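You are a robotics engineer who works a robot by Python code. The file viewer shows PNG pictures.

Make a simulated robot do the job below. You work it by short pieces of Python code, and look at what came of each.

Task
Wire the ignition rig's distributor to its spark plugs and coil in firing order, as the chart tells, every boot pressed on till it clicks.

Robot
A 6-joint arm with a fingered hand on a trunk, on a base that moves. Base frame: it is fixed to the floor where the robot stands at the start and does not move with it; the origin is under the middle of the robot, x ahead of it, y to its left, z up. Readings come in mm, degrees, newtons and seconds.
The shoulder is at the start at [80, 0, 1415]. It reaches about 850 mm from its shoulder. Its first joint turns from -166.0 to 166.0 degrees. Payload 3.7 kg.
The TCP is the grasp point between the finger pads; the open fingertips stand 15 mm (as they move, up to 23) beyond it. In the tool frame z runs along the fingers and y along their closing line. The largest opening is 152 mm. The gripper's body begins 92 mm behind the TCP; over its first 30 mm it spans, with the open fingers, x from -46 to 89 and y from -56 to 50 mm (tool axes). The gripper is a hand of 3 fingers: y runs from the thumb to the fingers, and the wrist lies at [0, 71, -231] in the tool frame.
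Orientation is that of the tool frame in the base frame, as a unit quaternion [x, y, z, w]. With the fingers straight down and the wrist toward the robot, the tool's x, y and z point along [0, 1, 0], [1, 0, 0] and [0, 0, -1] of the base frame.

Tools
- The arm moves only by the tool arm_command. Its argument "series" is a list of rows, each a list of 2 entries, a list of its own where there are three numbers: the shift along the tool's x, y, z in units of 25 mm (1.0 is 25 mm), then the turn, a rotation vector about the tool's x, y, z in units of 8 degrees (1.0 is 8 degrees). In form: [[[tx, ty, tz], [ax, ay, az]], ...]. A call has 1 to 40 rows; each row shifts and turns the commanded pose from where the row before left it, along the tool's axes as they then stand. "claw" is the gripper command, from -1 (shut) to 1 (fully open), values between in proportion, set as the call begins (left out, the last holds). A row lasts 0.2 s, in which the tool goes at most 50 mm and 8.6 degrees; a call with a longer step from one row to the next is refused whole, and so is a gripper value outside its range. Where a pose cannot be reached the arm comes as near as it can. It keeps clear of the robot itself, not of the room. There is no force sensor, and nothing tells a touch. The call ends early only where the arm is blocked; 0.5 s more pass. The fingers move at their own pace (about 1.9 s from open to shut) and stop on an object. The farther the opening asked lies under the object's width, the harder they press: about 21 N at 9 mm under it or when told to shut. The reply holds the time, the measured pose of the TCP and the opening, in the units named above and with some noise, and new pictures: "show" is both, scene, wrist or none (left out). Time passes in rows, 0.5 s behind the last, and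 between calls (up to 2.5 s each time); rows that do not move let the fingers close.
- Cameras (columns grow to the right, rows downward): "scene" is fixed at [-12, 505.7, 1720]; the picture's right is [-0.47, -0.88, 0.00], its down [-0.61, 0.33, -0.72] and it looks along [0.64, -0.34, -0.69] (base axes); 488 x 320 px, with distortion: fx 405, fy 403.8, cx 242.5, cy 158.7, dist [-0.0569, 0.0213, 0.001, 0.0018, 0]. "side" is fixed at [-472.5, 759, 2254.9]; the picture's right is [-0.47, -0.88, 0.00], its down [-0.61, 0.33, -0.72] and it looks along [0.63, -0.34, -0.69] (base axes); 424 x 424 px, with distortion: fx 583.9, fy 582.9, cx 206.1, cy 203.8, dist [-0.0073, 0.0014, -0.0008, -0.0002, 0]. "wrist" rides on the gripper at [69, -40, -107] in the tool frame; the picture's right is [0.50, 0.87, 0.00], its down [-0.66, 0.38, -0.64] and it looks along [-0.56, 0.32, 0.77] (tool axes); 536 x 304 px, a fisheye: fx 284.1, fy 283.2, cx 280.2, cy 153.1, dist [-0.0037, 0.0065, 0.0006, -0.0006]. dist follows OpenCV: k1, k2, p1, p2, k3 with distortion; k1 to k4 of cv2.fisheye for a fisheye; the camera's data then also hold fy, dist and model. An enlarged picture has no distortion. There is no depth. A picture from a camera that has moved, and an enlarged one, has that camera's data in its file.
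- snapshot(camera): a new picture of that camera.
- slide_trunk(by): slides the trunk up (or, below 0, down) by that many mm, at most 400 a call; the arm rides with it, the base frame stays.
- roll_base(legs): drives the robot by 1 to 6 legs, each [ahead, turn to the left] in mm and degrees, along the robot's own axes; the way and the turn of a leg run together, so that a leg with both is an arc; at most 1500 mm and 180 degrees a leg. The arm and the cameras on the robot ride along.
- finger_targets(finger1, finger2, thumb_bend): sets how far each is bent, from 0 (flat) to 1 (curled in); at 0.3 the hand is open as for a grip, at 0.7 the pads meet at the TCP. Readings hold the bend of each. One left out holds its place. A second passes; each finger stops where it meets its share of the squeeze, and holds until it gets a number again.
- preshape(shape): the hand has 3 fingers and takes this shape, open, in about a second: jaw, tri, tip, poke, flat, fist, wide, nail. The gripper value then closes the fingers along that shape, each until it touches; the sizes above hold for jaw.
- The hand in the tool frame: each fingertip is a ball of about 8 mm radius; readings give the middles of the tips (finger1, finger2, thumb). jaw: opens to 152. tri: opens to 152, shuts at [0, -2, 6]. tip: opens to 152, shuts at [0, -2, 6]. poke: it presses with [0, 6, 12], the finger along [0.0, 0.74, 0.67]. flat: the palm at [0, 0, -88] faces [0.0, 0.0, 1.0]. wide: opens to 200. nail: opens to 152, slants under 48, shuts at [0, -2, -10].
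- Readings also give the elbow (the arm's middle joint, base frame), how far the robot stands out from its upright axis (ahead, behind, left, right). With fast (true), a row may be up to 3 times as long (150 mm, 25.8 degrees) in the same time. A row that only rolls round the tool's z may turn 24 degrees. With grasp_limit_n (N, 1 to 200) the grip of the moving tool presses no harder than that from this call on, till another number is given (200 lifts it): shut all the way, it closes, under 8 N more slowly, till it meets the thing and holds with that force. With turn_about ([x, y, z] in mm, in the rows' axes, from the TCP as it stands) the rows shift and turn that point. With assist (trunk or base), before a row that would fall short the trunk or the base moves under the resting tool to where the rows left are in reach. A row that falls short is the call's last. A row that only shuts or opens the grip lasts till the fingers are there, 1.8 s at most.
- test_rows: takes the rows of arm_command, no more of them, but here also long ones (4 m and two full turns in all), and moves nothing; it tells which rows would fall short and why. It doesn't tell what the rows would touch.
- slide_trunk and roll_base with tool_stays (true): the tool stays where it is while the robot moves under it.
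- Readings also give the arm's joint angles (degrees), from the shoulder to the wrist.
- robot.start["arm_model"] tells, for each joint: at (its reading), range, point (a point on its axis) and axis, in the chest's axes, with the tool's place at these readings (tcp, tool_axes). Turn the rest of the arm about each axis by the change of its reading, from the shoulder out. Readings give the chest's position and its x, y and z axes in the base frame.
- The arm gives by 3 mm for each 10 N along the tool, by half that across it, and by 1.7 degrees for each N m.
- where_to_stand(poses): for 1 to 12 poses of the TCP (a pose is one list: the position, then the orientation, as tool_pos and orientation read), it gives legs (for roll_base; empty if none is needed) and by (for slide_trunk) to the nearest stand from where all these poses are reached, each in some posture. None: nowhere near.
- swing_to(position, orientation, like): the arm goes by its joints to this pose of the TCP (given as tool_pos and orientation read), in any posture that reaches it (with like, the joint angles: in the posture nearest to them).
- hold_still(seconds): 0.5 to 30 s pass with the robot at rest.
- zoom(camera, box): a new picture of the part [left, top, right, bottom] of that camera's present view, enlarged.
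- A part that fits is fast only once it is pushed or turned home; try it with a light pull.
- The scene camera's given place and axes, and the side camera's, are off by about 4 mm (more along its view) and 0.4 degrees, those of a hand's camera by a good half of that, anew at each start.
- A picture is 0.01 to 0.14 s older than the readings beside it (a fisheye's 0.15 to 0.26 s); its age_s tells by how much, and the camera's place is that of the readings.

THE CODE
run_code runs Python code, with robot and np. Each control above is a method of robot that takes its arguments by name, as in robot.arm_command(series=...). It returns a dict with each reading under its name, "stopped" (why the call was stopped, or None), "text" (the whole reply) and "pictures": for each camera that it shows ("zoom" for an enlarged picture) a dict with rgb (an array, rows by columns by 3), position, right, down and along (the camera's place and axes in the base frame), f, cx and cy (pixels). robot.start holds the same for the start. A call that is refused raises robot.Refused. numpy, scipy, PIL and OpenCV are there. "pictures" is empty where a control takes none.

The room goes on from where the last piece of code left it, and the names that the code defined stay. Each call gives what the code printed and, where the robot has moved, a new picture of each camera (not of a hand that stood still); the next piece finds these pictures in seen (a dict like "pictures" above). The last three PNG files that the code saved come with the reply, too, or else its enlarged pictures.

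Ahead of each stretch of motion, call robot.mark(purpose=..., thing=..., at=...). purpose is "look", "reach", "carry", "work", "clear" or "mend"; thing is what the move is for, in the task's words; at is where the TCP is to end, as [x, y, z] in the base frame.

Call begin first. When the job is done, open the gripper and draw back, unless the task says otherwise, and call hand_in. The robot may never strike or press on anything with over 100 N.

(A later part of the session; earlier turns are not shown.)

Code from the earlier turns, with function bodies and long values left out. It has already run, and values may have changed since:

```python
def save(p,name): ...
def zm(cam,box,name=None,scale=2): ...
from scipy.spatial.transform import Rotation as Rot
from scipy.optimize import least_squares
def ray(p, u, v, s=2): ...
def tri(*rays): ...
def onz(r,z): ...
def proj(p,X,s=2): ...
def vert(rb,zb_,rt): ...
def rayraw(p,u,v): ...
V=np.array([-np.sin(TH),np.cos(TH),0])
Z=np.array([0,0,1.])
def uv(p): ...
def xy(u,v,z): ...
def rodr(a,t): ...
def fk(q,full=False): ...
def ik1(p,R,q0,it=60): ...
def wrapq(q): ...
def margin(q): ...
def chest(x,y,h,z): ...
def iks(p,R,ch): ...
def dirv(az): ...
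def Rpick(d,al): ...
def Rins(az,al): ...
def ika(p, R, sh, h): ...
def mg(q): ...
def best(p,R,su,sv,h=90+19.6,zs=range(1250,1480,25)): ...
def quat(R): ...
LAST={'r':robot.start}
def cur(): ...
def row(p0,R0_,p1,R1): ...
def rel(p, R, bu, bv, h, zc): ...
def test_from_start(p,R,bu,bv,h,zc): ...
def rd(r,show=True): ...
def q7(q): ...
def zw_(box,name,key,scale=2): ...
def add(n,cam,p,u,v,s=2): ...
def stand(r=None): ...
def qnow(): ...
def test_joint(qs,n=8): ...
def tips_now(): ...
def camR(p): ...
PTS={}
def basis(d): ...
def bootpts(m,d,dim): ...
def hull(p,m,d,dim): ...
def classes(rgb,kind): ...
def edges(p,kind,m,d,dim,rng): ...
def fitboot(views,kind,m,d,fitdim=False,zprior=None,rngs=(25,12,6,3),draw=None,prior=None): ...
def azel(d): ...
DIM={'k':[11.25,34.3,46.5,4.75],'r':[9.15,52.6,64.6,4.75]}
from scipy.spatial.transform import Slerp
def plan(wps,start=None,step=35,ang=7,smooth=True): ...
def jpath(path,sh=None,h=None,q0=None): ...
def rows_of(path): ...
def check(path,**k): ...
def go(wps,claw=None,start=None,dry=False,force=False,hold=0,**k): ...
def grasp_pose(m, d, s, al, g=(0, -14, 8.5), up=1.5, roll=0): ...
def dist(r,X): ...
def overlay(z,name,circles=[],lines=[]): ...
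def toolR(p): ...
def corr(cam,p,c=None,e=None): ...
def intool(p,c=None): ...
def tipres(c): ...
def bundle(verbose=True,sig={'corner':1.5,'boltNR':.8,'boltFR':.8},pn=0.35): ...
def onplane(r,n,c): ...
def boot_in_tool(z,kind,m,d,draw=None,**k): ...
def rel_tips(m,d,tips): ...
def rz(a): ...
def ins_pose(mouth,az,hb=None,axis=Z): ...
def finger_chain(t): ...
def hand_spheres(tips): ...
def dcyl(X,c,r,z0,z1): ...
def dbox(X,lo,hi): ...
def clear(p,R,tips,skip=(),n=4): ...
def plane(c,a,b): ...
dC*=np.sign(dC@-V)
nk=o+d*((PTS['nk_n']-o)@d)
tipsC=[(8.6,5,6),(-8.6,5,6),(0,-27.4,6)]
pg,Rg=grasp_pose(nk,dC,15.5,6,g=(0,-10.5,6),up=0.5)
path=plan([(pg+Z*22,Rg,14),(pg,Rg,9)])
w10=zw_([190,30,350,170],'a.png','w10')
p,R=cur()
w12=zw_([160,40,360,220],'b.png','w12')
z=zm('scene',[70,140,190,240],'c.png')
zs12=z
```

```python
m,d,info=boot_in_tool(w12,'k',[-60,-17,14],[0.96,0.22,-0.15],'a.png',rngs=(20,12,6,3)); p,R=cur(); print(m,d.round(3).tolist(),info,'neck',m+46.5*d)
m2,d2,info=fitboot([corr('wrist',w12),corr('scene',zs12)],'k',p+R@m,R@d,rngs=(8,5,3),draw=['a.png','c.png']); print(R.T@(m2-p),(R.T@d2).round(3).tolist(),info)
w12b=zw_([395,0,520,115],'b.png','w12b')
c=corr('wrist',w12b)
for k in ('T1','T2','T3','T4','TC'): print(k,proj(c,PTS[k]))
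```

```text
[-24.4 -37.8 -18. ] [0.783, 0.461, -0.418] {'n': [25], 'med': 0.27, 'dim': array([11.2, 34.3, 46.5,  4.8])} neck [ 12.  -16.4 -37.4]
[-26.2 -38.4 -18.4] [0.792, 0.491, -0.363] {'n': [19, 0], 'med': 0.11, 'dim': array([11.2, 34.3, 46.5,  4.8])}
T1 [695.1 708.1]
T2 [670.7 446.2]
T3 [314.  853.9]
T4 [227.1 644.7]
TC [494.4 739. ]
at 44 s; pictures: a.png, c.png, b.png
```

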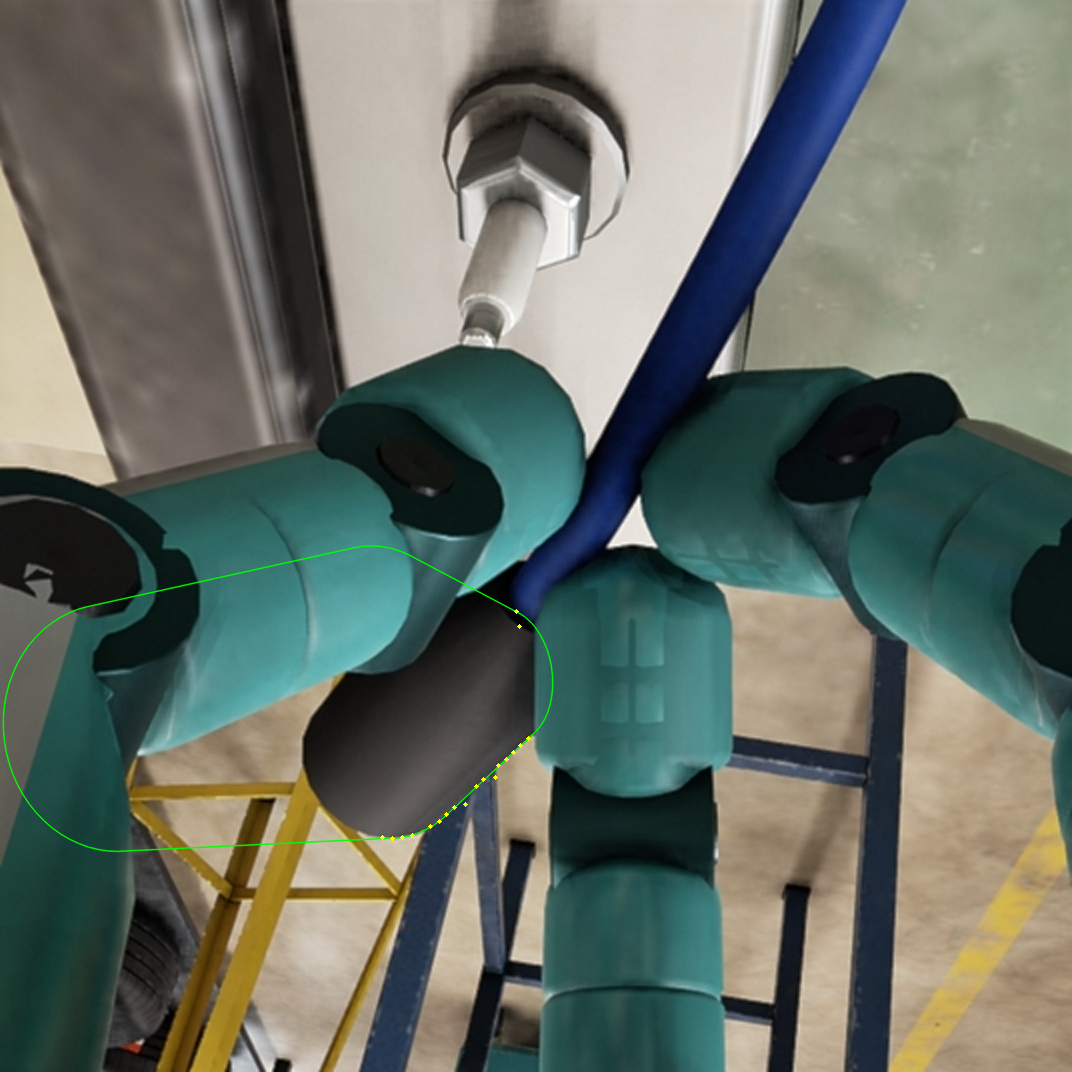

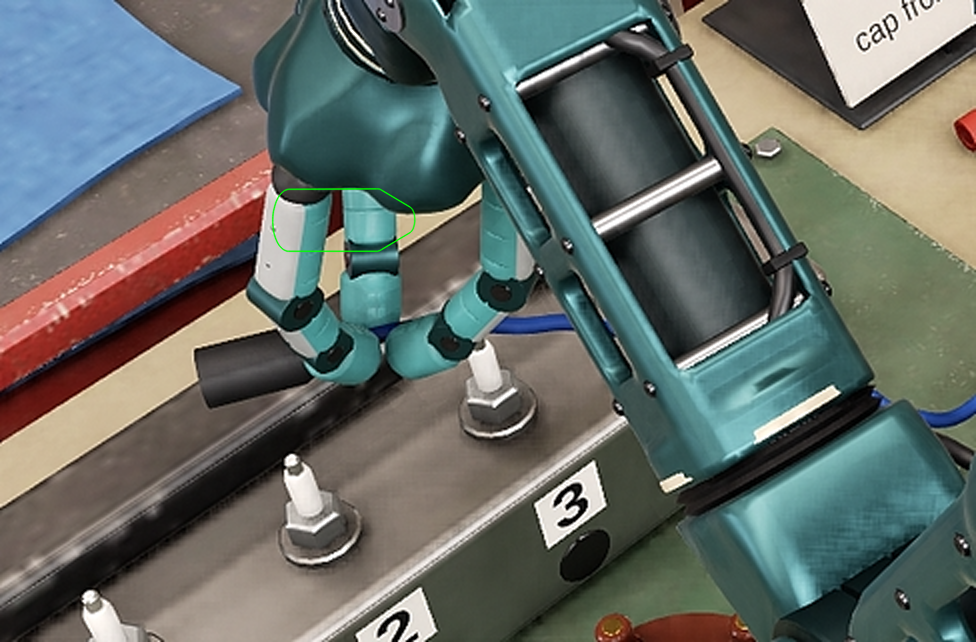

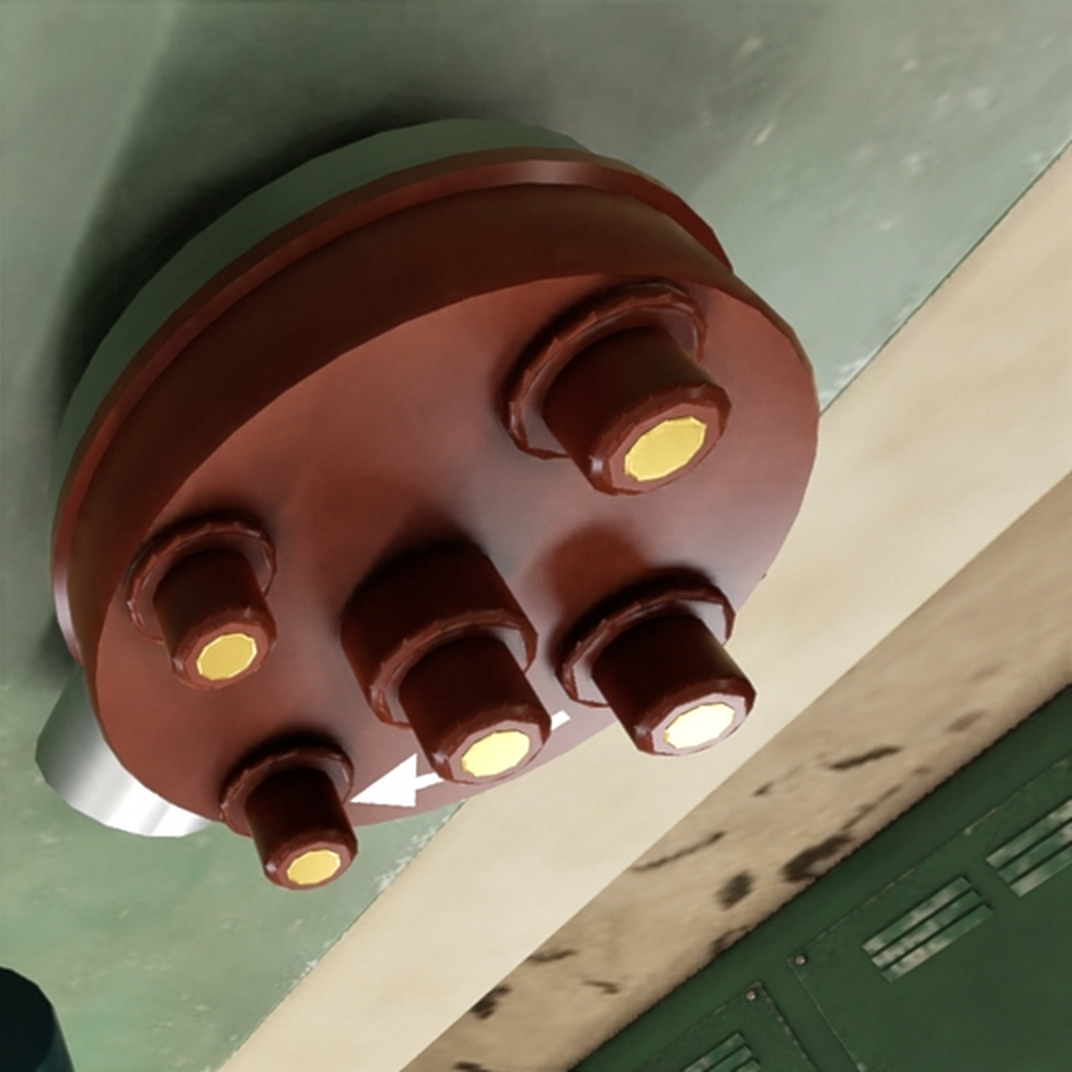

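```python
def seedfit(items,kind,m,d,prior=(30,1.0),zprior=None):
    # items: (view, [silhouette pts], neck centre or None, mouth centre or None) in 2x picture coordinates
    dim=DIM[kind]; d=np.array(d,float)/np.linalg.norm(d); m=np.array(m,float); a,b=basis(d)
    def un(x):
        dd=d+a*x[3]/30+b*x[4]/30; dd/=np.linalg.norm(dd); return m+x[:3]+(d-dd)*dim[2]/2,dd
    def res(x):
        mm,dd=un(x); o=[x[:3]/prior[0],x[3:]/30/prior[1]]
        for it in items:
            p,pts,nk_,mo=(list(it)+[None,None])[:4]
            if len(pts):
                e=(np.array(pts,float)+0.5)/2-0.5; eq=hull(p,mm,dd,dim)[1]; o.append((e@eq[:,:2].T+eq[:,2]).max(1))
            if nk_ is not None: o.append((proj(p,mm+dd*dim[2])-np.array(nk_))/3)
            if mo is not None: o.append((proj(p,mm)-np.array(mo))/3)
        if zprior is not None: o.append([(mm[2]+dd[2]*dim[2]/2-zprior[0])/zprior[1],dd[2]/zprior[2]])
        return np.concatenate(o)
    s=least_squares(res,np.zeros(5)); mm,dd=un(s.x); return mm,dd,round(float(np.sqrt(np.mean(s.fun[5:]**2))),2)
pts=[(305,745),(310,715),(312,790),(340,820),(385,836),(430,826),(480,783),(532,737),(342,678),(455,600),(490,580)]
m,d,e=seedfit([(intool(w12),pts,(527,597))],'k',[-60,-17,14],[0.96,0.22,-0.15]); print(m,d.round(3).tolist(),e,m+46.5*d)
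m,d,info=boot_in_tool(w12,'k',m,d,'a.png',rngs=(5,3),prior=(3,0.1)); print(m,d.round(3).tolist(),info,m+46.5*d)
for k,q in [('T1',(699,724)),('T2',(665,448)),('T3',(313,866)),('T4',(225,656)),('TC',(495,753))]: add(k,'wrist',w12b,*q)
add('P3','wrist',w10,343,710)
E=bundle(['T1','T2','T3','T4','TC','P1','P2','P3','P4','coil']); print(E.round(2).tolist())
p,R=cur()
m2,d2,e=seedfit([(corr('wrist',w12),pts,(527,597)),(corr('scene',zs12),[(195,350),(207,407),(200,380),(270,330),(305,385),(250,397)])],'k',p+R@m,R@d); print(R.T@(m2-p),(R.T@d2).round(3).tolist(),e)
```

```text
[-71.8  -3.6  34.7] [0.968, 0.087, -0.237] 3.15 [-26.8   0.4  23.7]
[-60.9  -5.5  25.2] [0.958, 0.033, -0.285] {'n': [63], 'med': 0.19, 'dim': array([11.2, 34.3, 46.5,  4.8])} [-16.3  -4.   11.9]
T1 uv [627.6 219.3 933.7] sd [0.6 0.5 0.9] [0.1 0.2 0.1]
T3 uv [662.6 254.2 933.2] sd [0.6 0.5 0.8] [0.2 0.1 0.1 0.3]
T4 uv [697.5 219.3 933.2] sd [0.5 0.5 0.8] [0.1 0.2 0.1 0.2]
T2 uv [662.4 184.2 933.6] sd [0.5 0.5 0.9] [0.2 0.2 0.2]
TC uv [662.6 219.3 948.3] sd [0.6 0.5 0.8] [0.1 0.1 0.1 0.2]
coil uv [652.1  20.5 959.2] sd [0.9 0.5 1.2] [0.3 0.2 0.6]
P1 uv [831.8 346.  957.3] sd [0.9 0.8 1.1] [0.3 0.3 0. ]
P2 uv [831.8 261.5 957.7] sd [1.2 0.6 1.3] [0.2 0.2 0.1 0.2]
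P3 uv [832.1 176.4 957.2] sd [0.4 0.5 0.8] [0.5 0.1 0.1 0.2 0.1]
P4 uv [830.5  92.7 958.5] sd [1.3 0.6 1.5] [0.4 0.3 0.4]
cost 27.7 {'wrist': [2.25, 1.91, -3.14, -0.06, -0.04, 0.21], 'scene': [1.05, -0.8, 0.83, 0.24, -0.11, 0.22], 'side': [0.59, 2.13, 2.85, 0.16, 0.21, 0.14]} sd wrist [0.41, 0.68, 0.83, 0.13, 0.13, 0.09] tips [-0.1 -0.   0.1 -0. ]
[[-0.08, 0.3, 0.04, -0.07, -0.02, 0.07], [-0.16, -0.09, 0.1, -0.0, -0.05, -0.07], [0.39, -0.04, 0.09, -0.0, 0.08, 0.02], [-0.06, 0.15, 0.07, -0.03, -0.02, 0.01], [0.05, -0.36, -0.19, 0.08, 0.02, -0.01], [0.1, 0.09, 0.04, -0.01, 0.01, 0.01], [-0.02, -0.73, 0.01, 0.11, -0.01, -0.07], [-0.35, 0.08, -0.3, -0.02, -0.02, 0.06], [0.23, 0.59, 0.08, -0.04, 0.02, -0.0]]
[-61.7  -5.3  26. ] [0.945, 0.051, -0.324] 3.68
at 44 s; pictures: a.png
```

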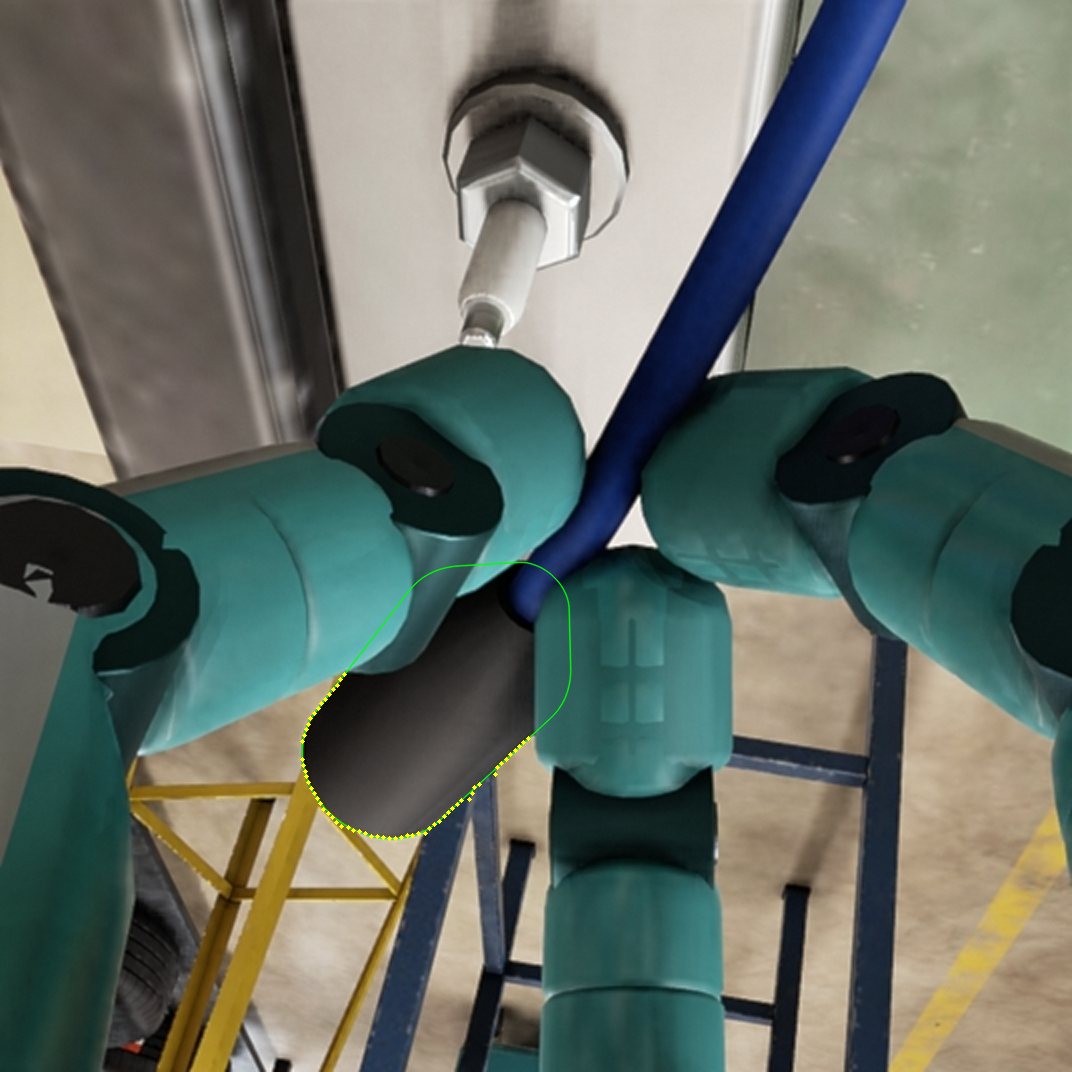

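```python
HB={'m':np.array([-61,-5.5,25.3]),'d':np.array([0.955,0.04,-0.29])/np.linalg.norm([0.955,0.04,-0.29]),'kind':'k'}
tips=LAST['r']['fingertips']
for az in (-105,-115,-125):
    pi,Ri=ins_pose(PTS['T4']-Z*19,az); print(az,clear(pi,Ri,tips,('T4',)),[ika(pi+Z*dz,Ri,*stand())[0].round().tolist() for dz in (0,50)])
p,R=cur()
pi,Ri=ins_pose(PTS['T4']+Z*35,-118)
mid=Slerp([0,1],Rot.from_matrix(np.array([R,Ri])))
wp1=[(xy(838,290,1140),mid(0.25).as_matrix(),22)]
wp2=[(pi+xy(30,15,50),mid(0.85).as_matrix(),28),(pi,Ri,22)]
go(wp1+wp2,dry=True);
```

```text
-105 {'TC': 17.7, 'T3': 19.7, 'cap': 36.3, 'T2': 46.0} [[62.0, 21.0, 64.0, -75.0, -93.0, -165.0], [62.0, 20.0, 76.0, -76.0, -95.0, -176.0]]
-115 {'TC': 20.0, 'T3': 23.5, 'cap': 36.9, 'T2': 47.6} [[64.0, 30.0, 49.0, -74.0, -98.0, -157.0], [64.0, 27.0, 65.0, -76.0, -101.0, -170.0]]
-125 {'TC': 21.7, 'T3': 26.8, 'P1': 36.0, 'cap': 37.4} [[68.0, 42.0, 25.0, -70.0, -100.0, -144.0], [68.0, 35.0, 51.0, -74.0, -106.0, -162.0]]
rows 17 nan 0 min [  65.   22.   62.  -76. -107. -176.] max [ 100.   44.  108.    1.  -87. -156.] end [  65.   29.   62.  -76. -103. -169.] maxstep 6.0
TEST: would fall short: row 12, 13 (row 12: joint 6 at its end (1 is at the shoulder); short by 18.0 mm and 7.0 degrees; another posture of the arm reaches the last pose; with assist the robot looks for a place from which the rows are in reach)
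at 44 s; pictures: scene, wrist, side
```

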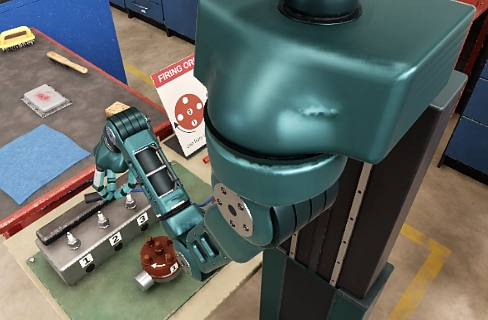

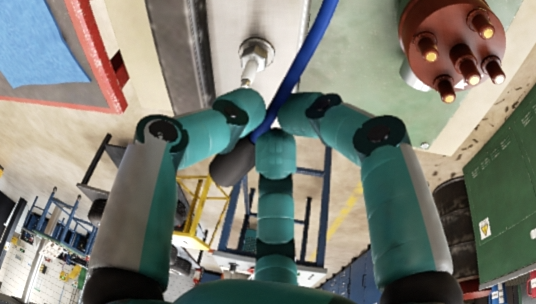

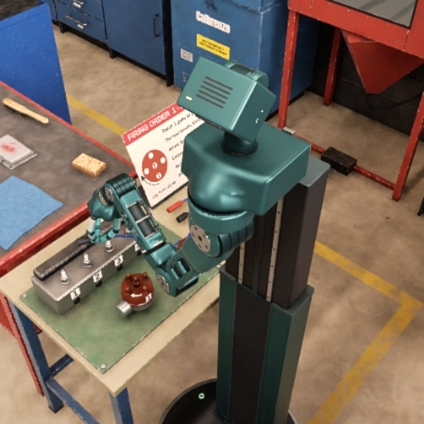

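```python
def jwps(q0,q1,n=6,step=25):
    sh,h=stand(); C=rz(h); c=sh-C@np.array([80,0,0.]); out=[]
    for t in np.linspace(0,1,n+1)[1:]:
        pb,Rb=fk(np.array(q0)+(np.array(q1)-np.array(q0))*t); out.append((c+C@pb,C@Rb,step))
    return out
pi,Ri=ins_pose(PTS['T4']+Z*24,-122)
Rtop=rz(-6)@mid(0.2).as_matrix(); ptop=xy(838,290,1140)
qa=ika(ptop,Rtop,*stand())[0]; qb=ika(pi,Ri,*stand())[0]; print(qa,qb)
W=jwps(qa,qb); print([uv(w[0]).round().tolist() for w in W]); print([list(clear(w[0],w[1],tips).items())[0] for w in W]); print([uv(w[0]+w[1]@HB['m']).round().tolist() for w in W])
go([(ptop,Rtop,22)])
w13=zw_([160,40,360,220],'b.png','w13')
m,d,info=boot_in_tool(w13,'k',HB['m'],HB['d'],'a.png',rngs=(8,5,3),prior=(3,0.1)); print(m,d.round(3).tolist(),info,m+46.5*d)
```

```text
[  81.6   44.6   94.7  -27.1 -106.5 -154.5] [  66.5   32.6   53.5  -74.1 -104.4 -162.8]
[[817.0, 280.0, 1101.0], [793.0, 269.0, 1069.0], [767.0, 257.0, 1046.0], [741.0, 245.0, 1031.0], [718.0, 234.0, 1024.0], [698.0, 226.0, 1023.0]]
[('P2', 124.8), ('P2', 96.1), ('P2', 85.9), ('P2', 87.9), ('TC', 69.6), ('TC', 53.8)]
[[850.0, 324.0, 1063.0], [820.0, 305.0, 1021.0], [788.0, 284.0, 990.0], [755.0, 262.0, 969.0], [724.0, 239.0, 958.0], [697.0, 219.0, 957.0]]
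rows 7 nan 0 min [  82.   22.   95.  -27. -106. -156.] max [ 100.   45.  108.    1.  -87. -154.] end [  82.   45.   95.  -27. -106. -155.] maxstep 4.0
t 46.0 stop None pos [689.9, 554.2, 1140.1] uv [ 835.8  290.7 1140.1] q [81.6, 44.4, 0.0, 95.5, -27.0, -107.2, -154.7] bend [0.69, 0.69, 0.7] tips [[8.8, 4.8, 6.3], [-9.1, 4.9, 6.1], [-0.3, -8.6, 7.3]] w 1.4 chest [256.4, 269.2, 1413.8] base [257.7, 272.3, 111.5]
   err uv [-2.17, 0.66, 0.1] rot(tool) [-0.07, -0.14, 0.09]
[-61.   -5.5  25.3] [0.956, 0.04, -0.29] {'n': [0], 'med': None, 'dim': array([11.2, 34.3, 46.5,  4.8])} [-16.5  -3.6  11.8]
at 46 s; pictures: scene, wrist, side, b.png, a.png
```

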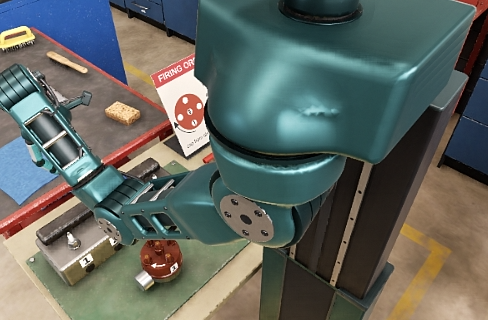

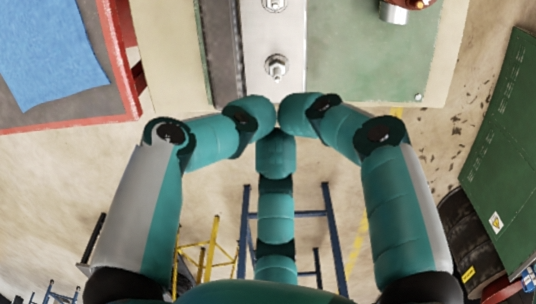

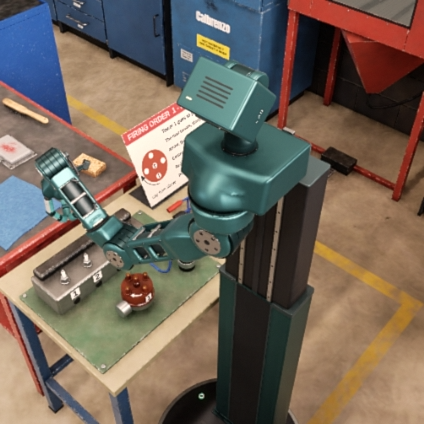

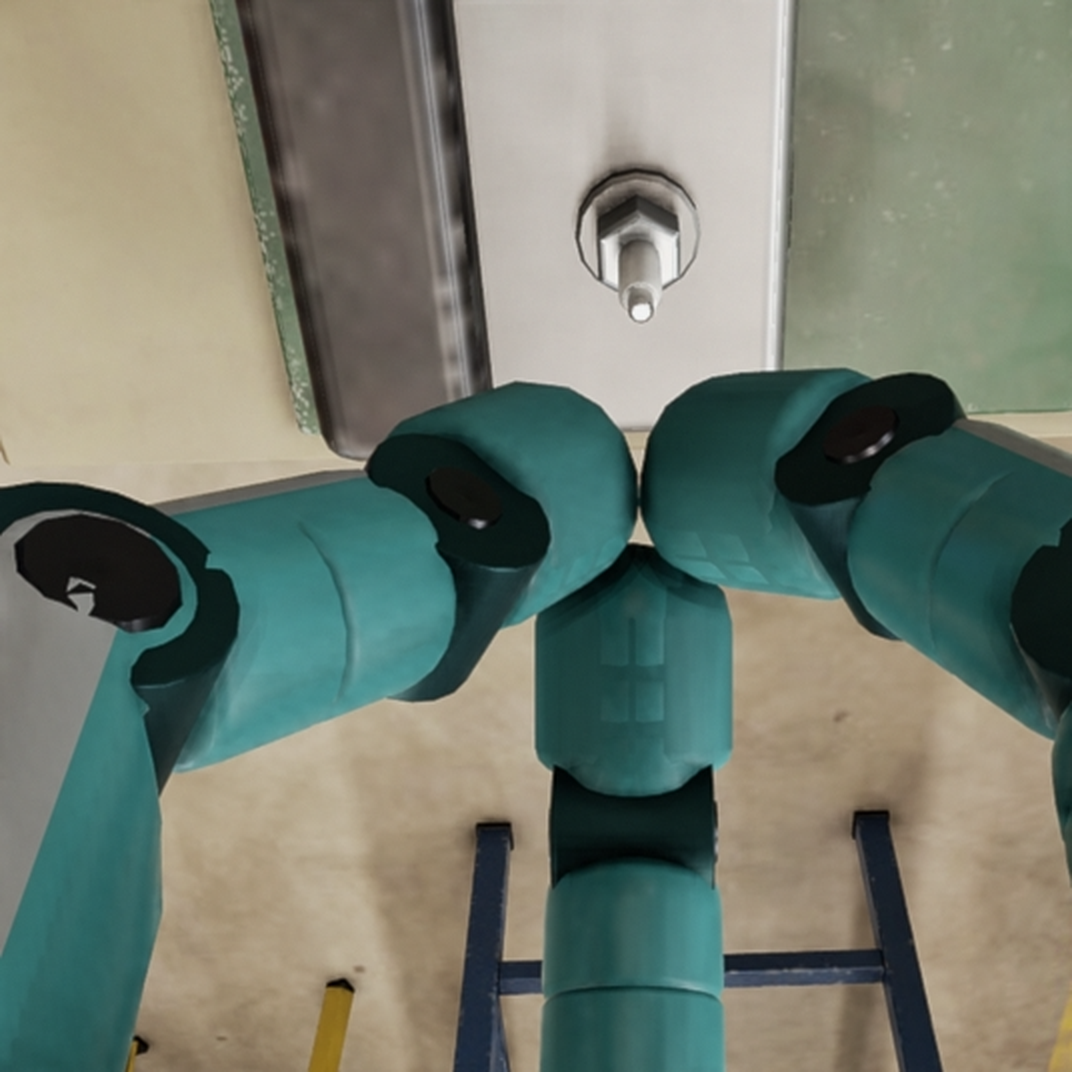

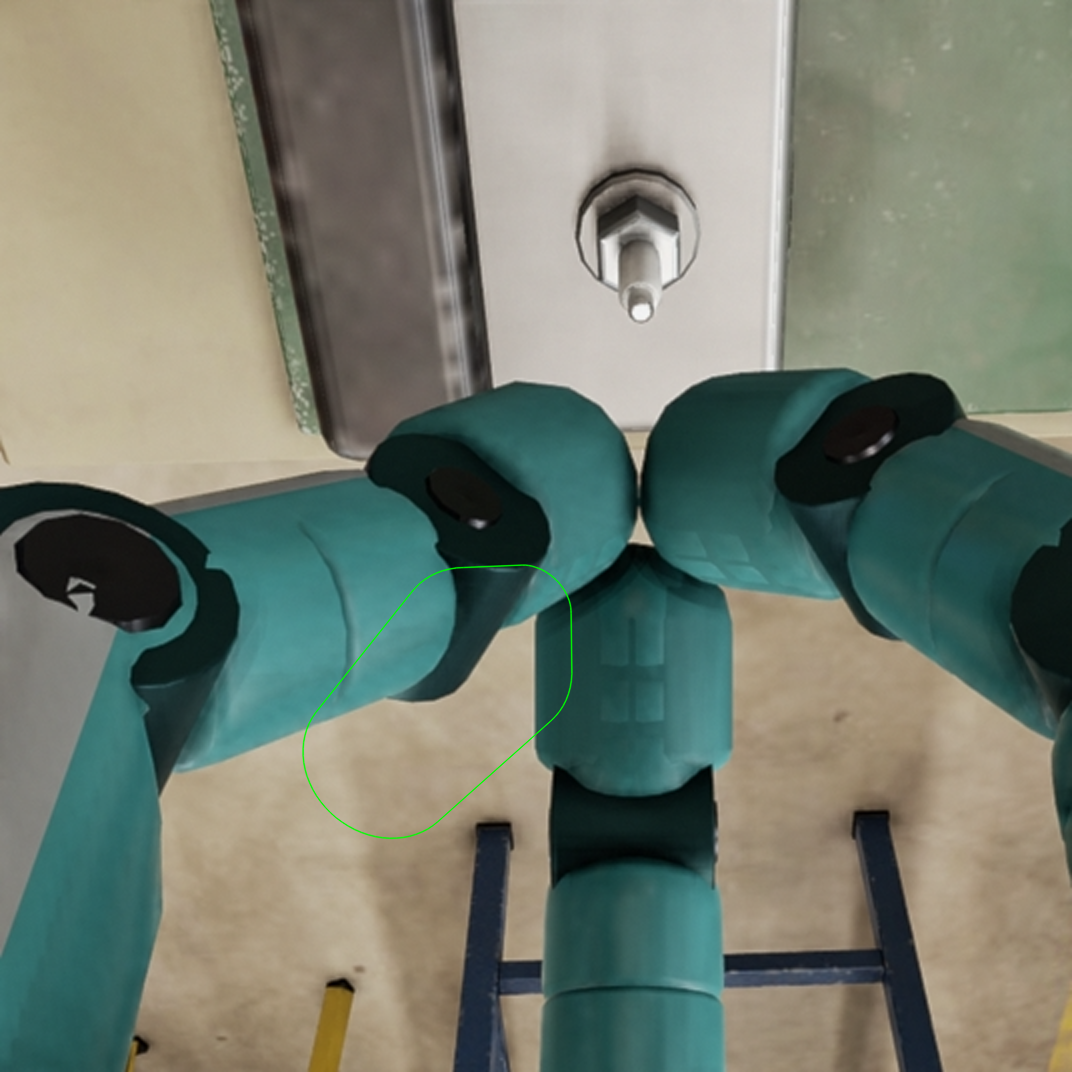

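```python
z=zm('side',[120,185,220,285],'a.png'); z=zm('scene',[120,135,240,215],'b.png'); z=zm('scene',[120,215,240,295],'c.png')
```

```text
at 46 s; pictures: a.png, b.png, c.png
```

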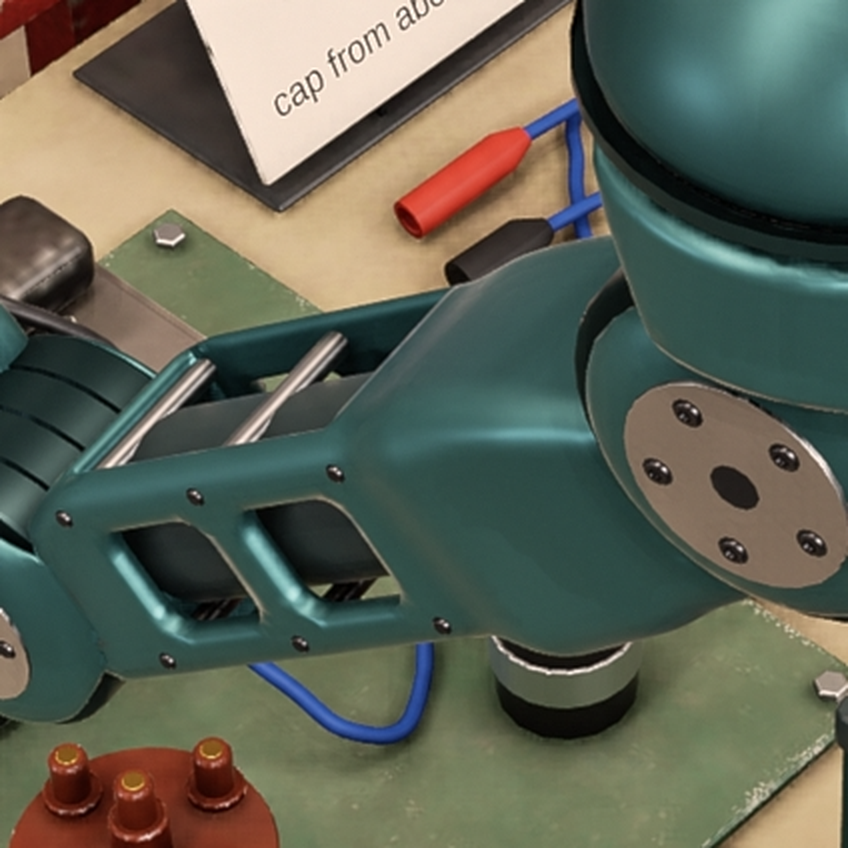

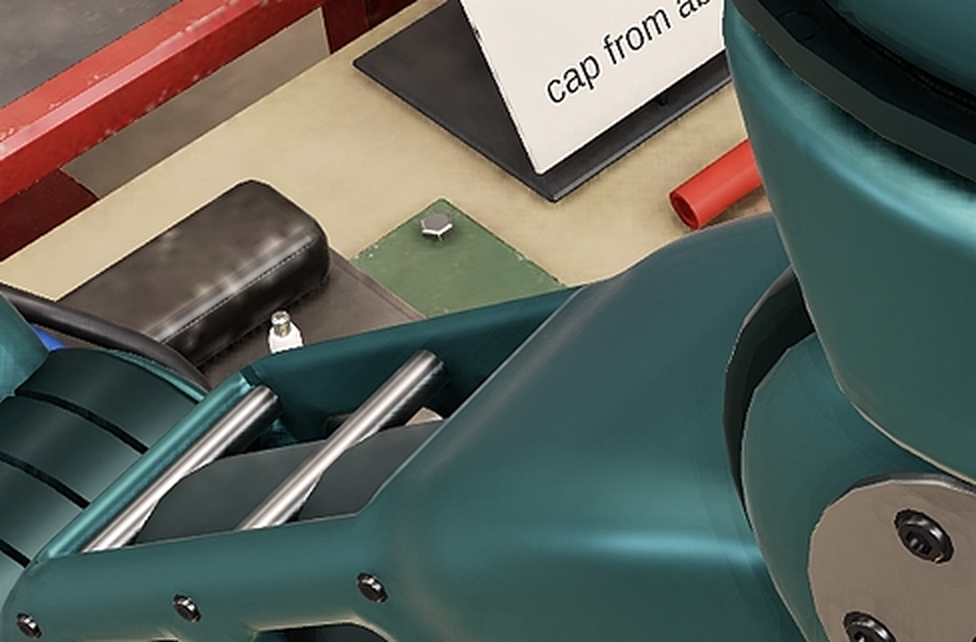

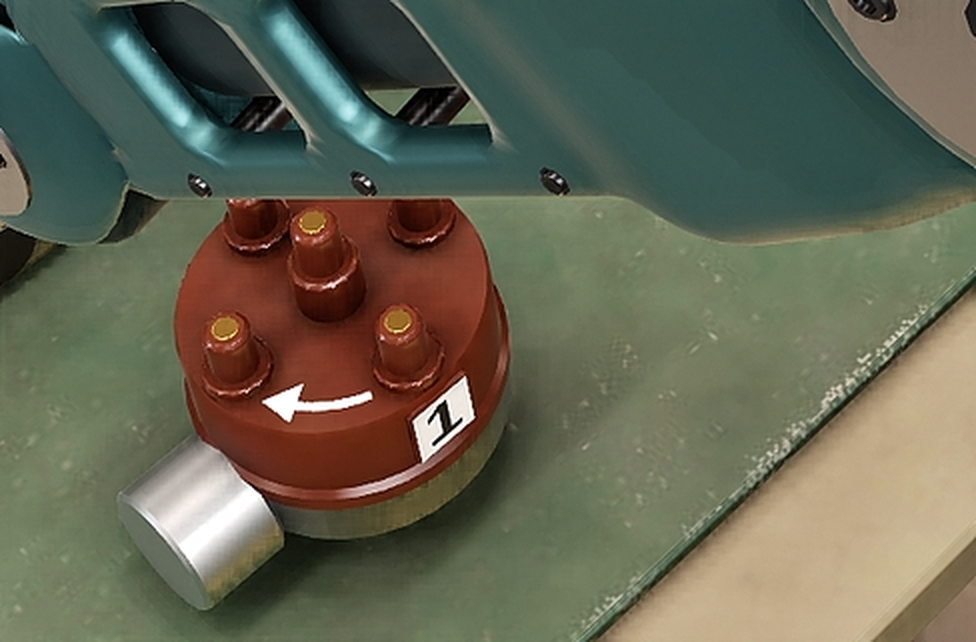

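```python
robot.mark(purpose='mend',thing='first lead',at=xy(840,60,1140).tolist())
r=rd(robot.roll_base(legs=[[-240,0]]))
za2=zm('scene',[120,130,300,250],'a.png'); zc2=zm('side',[110,160,290,300],'b.png')
w14=zw_([120,0,536,200],'c.png','w14')
```

```text
t 48.4 stop None pos [777.9, 328.8, 1140.5] uv [ 843.1   48.8 1140.5] q [81.6, 44.4, 0.0, 95.6, -27.1, -107.2, -154.7] bend [0.69, 0.69, 0.7] tips [[8.8, 4.8, 6.3], [-9.1, 4.9, 6.1], [-0.3, -8.6, 7.3]] w 1.4 chest [344.8, 44.7, 1413.5] base [343.3, 47.3, 111.5]
at 48 s; pictures: scene, wrist, side, a.png, b.png, c.png
```

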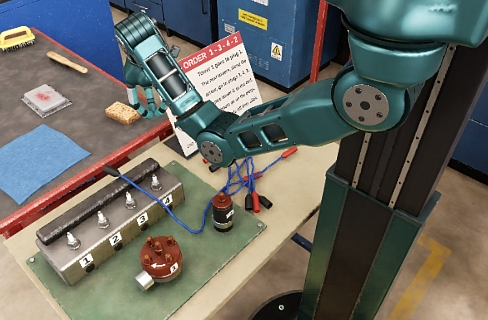

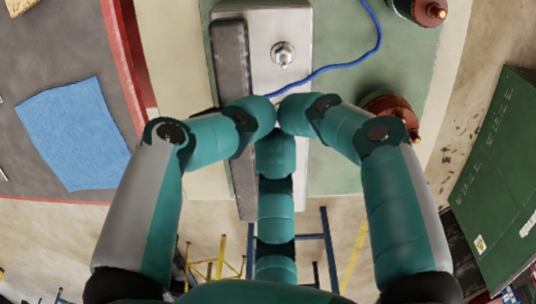

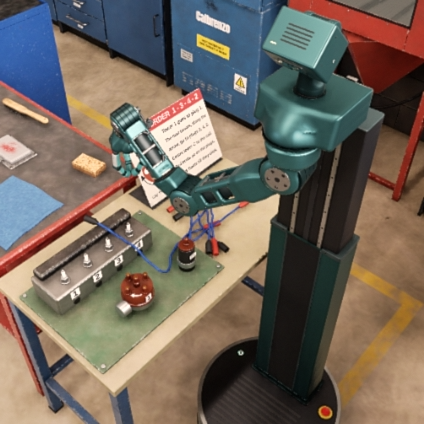

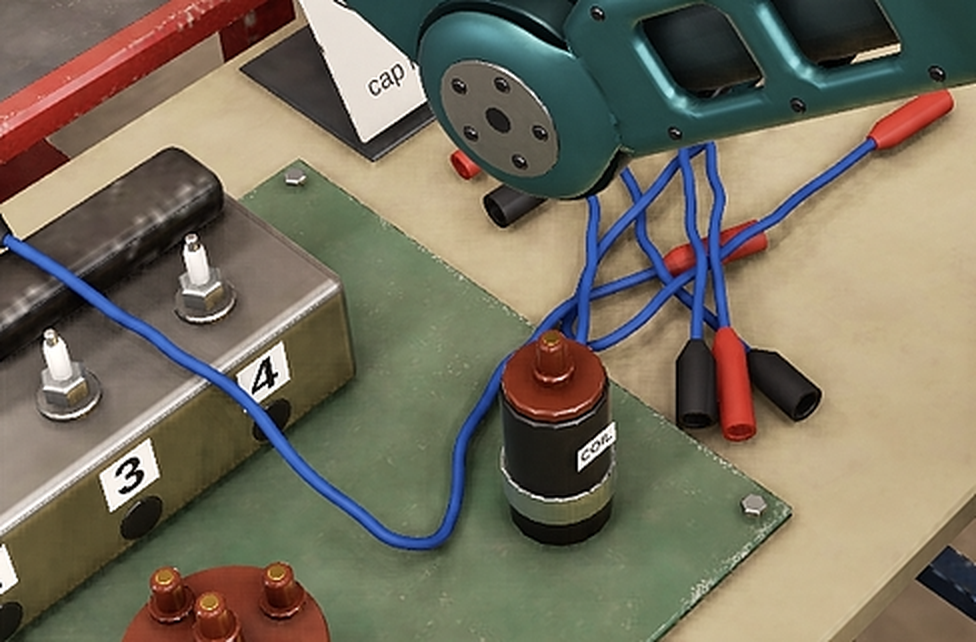

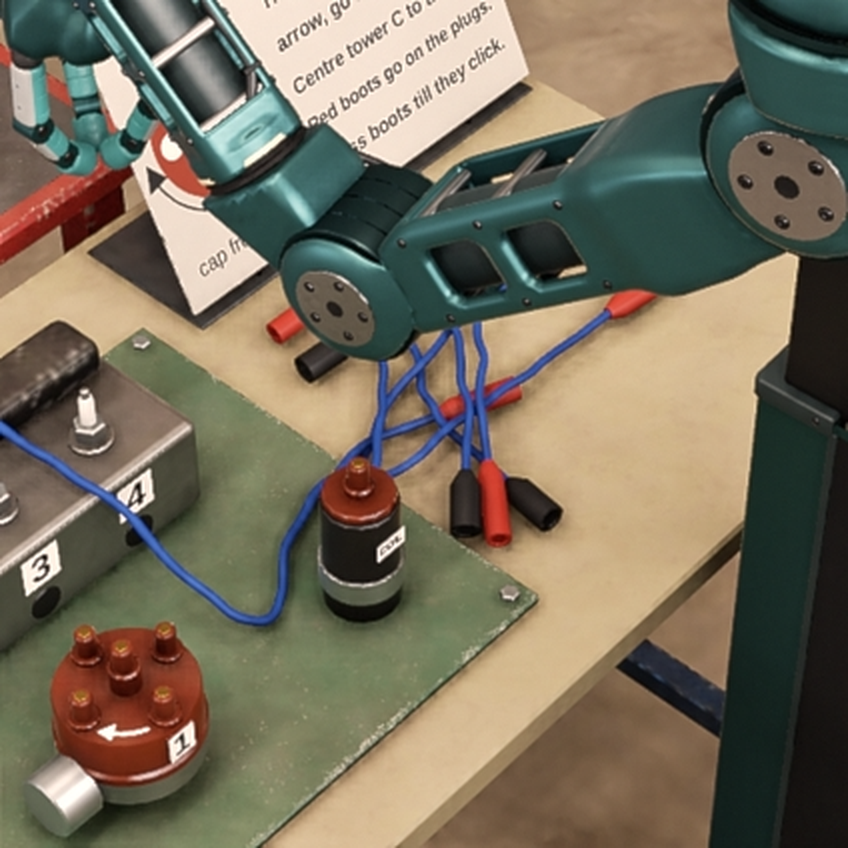

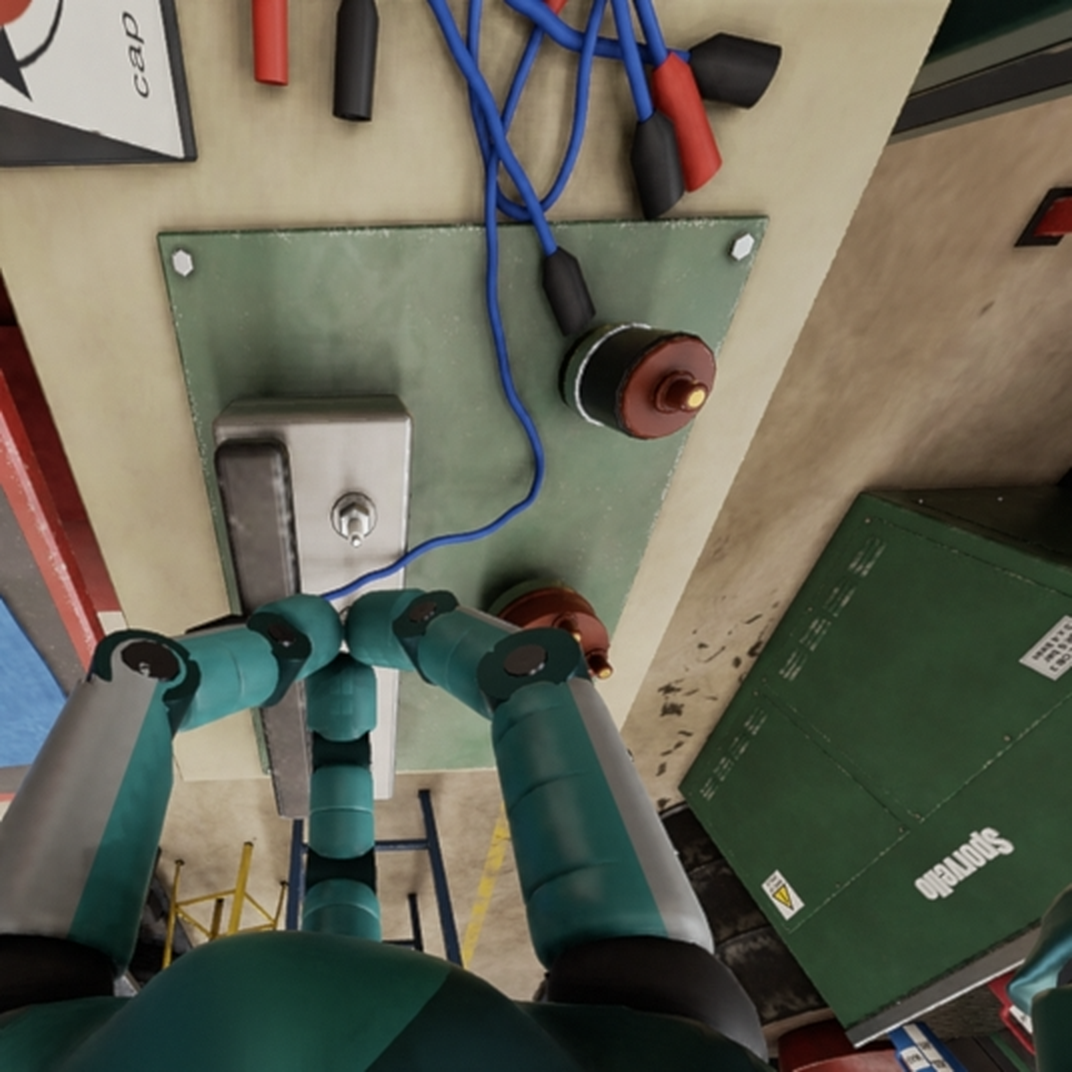

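```python
zk=zm('scene',[85,150,166,204],'a.png'); zp2=zm('scene',[215,155,296,225],'b.png')
w14b=zw_([170,85,270,135],'c.png','w14b')
```

```text
at 48 s; pictures: a.png, b.png, c.png
```

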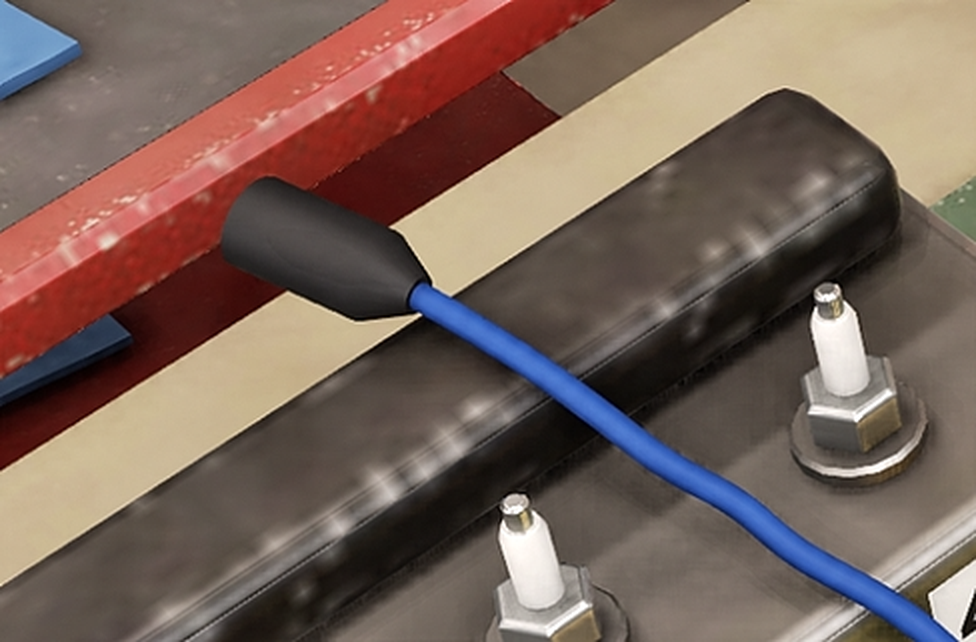

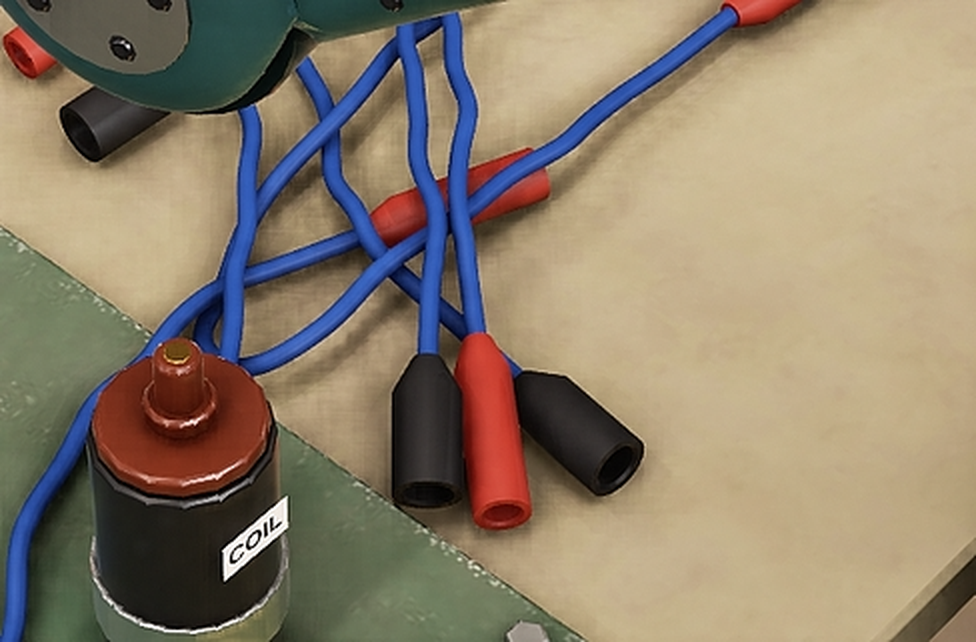

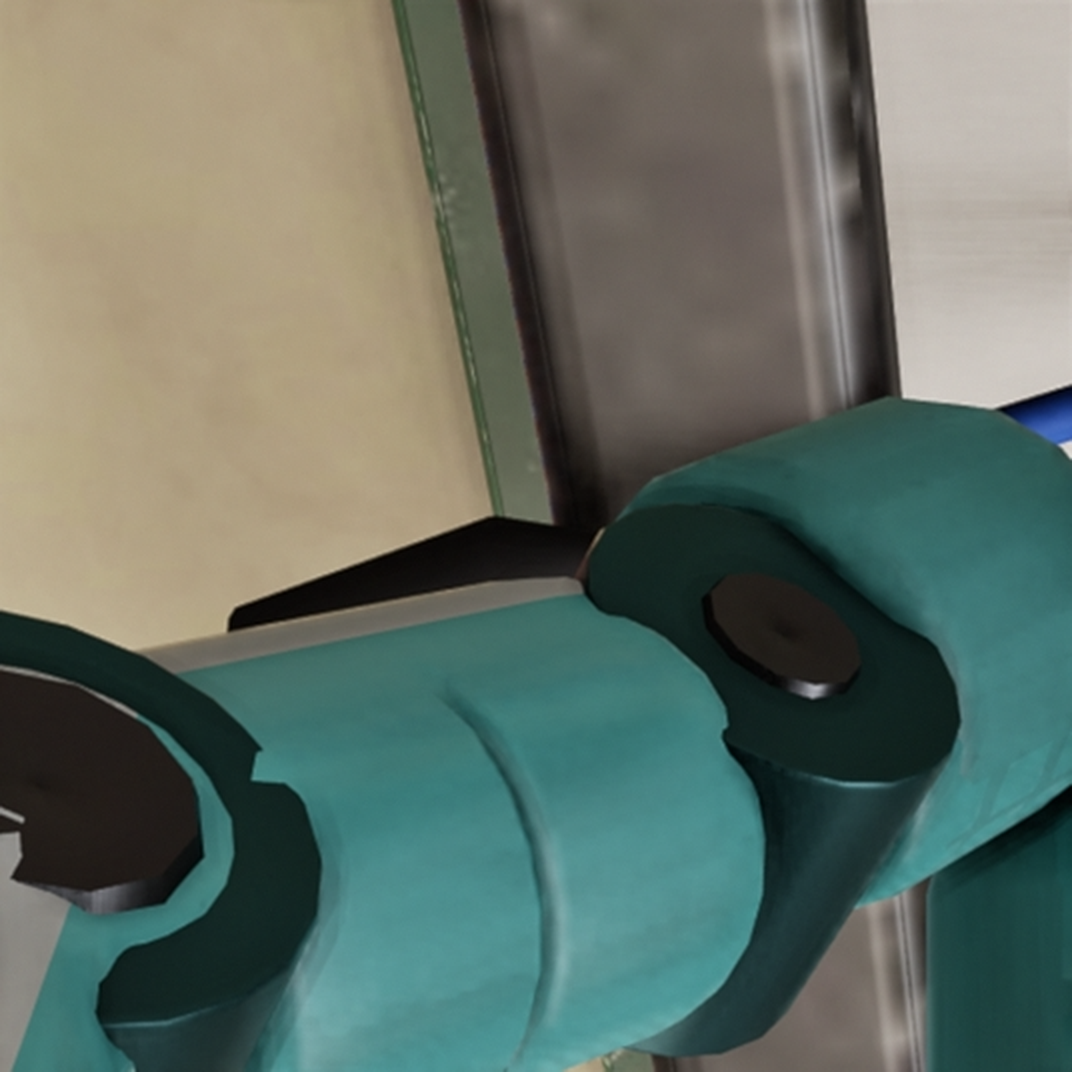

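```python
ck=corr('scene',zk); cw=corr('wrist',w14b)
n0=onz(ray(ck,419,297),942); m0=onz(ray(ck,250,215),945)
m,d,e=seedfit([(ck,[(220,245),(228,208),(270,177),(330,201),(398,233),(355,320),(290,290),(232,262)],(419,297)),(cw,[(232,610),(229,630),(360,565),(495,516),(560,526)])],'k',m0,n0-m0); print(uv(m),uv(m+46.5*d),azel(d),e)
m,d,info=fitboot([ck,cw],'k',m,d,rngs=(5,3),prior=(3,0.1),draw=['a.png']); print(uv(m),uv(m+46.5*d),azel(d),info); mE,dE=m,d
tipsK=[(11,6.4,6),(-11,6.4,6),(0,-40,6)]
sh,h=stand(); print(uv(sh),h)
for al in (10,20,28):
    pg,Rg=grasp_pose(mE,dE,19,al,g=(0,-15,6),up=-1)
    print(al,uv(pg),clear(pg,Rg,tipsK))
    for dv,dz in ((0,0),(100,0),(0,-50),(150,0),(240,0)):
        print('   ',dv,dz,[[q.round().astype(int).tolist() for q in ika(pg+Z*k,Rg,sh+V*dv+Z*dz,h)[:1]] for k in (0,40)])
```

```text
[952.8 162.4 951.1] [908.4 149.4 946.3] (-163.7, -5.8) 0.83
[953.2 162.6 950.5] [908.8 149.2 946.7] (-163.3, -4.7) {'n': [126, 43], 'med': 0.17, 'dim': array([11.2, 34.3, 46.5,  4.8])}
[ 337.2    6.4 1413.6] 111.5056343022392
10 [929.3 171.1 953.8] {'cover': 1.7, 'block': 28.7, 'P3': 36.4, 'P3hex': 50.9}
    0 0 [[], [[69, 54, 39, -41, -85, -78]]]
    100 0 [[[79, 45, 49, -40, -79, -86]], [[79, 45, 57, -39, -85, -91]]]
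    0 -50 [[[69, 54, 41, -41, -86, -79]], [[69, 54, 49, -41, -93, -85]]]
    150 0 [[[85, 42, 53, -38, -77, -92]], [[85, 43, 61, -37, -84, -97]]]
    240 0 [[[95, 41, 55, -35, -72, -100]], [[95, 42, 63, -34, -79, -105]]]
20 [928.4 170.8 953.4] {'cover': -0.1, 'P3': 26.8, 'block': 26.9, 'P3hex': 43.8}
    0 0 [[[69, 43, 50, -44, -77, -70]], [[69, 43, 59, -43, -84, -76]]]
    100 0 [[[80, 35, 64, -40, -75, -83]], [[80, 36, 71, -39, -82, -88]]]
    0 -50 [[[69, 43, 60, -43, -85, -78]], [[69, 44, 66, -42, -91, -83]]]
    150 0 [[[85, 34, 67, -37, -73, -89]], [[85, 35, 74, -36, -79, -94]]]
    240 0 [[[96, 33, 68, -32, -67, -98]], [[96, 34, 75, -30, -74, -103]]]
28 [927.7 170.6 953. ] {'cover': -2.0, 'P3': 20.6, 'block': 25.0, 'P4': 32.5}
    0 0 [[[68, 36, 60, -46, -74, -67]], [[68, 36, 68, -44, -80, -73]]]
    100 0 [[[80, 29, 71, -40, -70, -79]], [[80, 30, 78, -39, -76, -84]]]
    0 -50 [[[68, 36, 69, -44, -82, -74]], [[68, 38, 75, -43, -87, -79]]]
    150 0 [[[86, 28, 74, -37, -67, -85]], [[86, 29, 81, -35, -74, -90]]]
    240 0 [[[97, 28, 74, -30, -61, -95]], [[97, 29, 81, -28, -68, -100]]]
at 48 s; pictures: a.png
```

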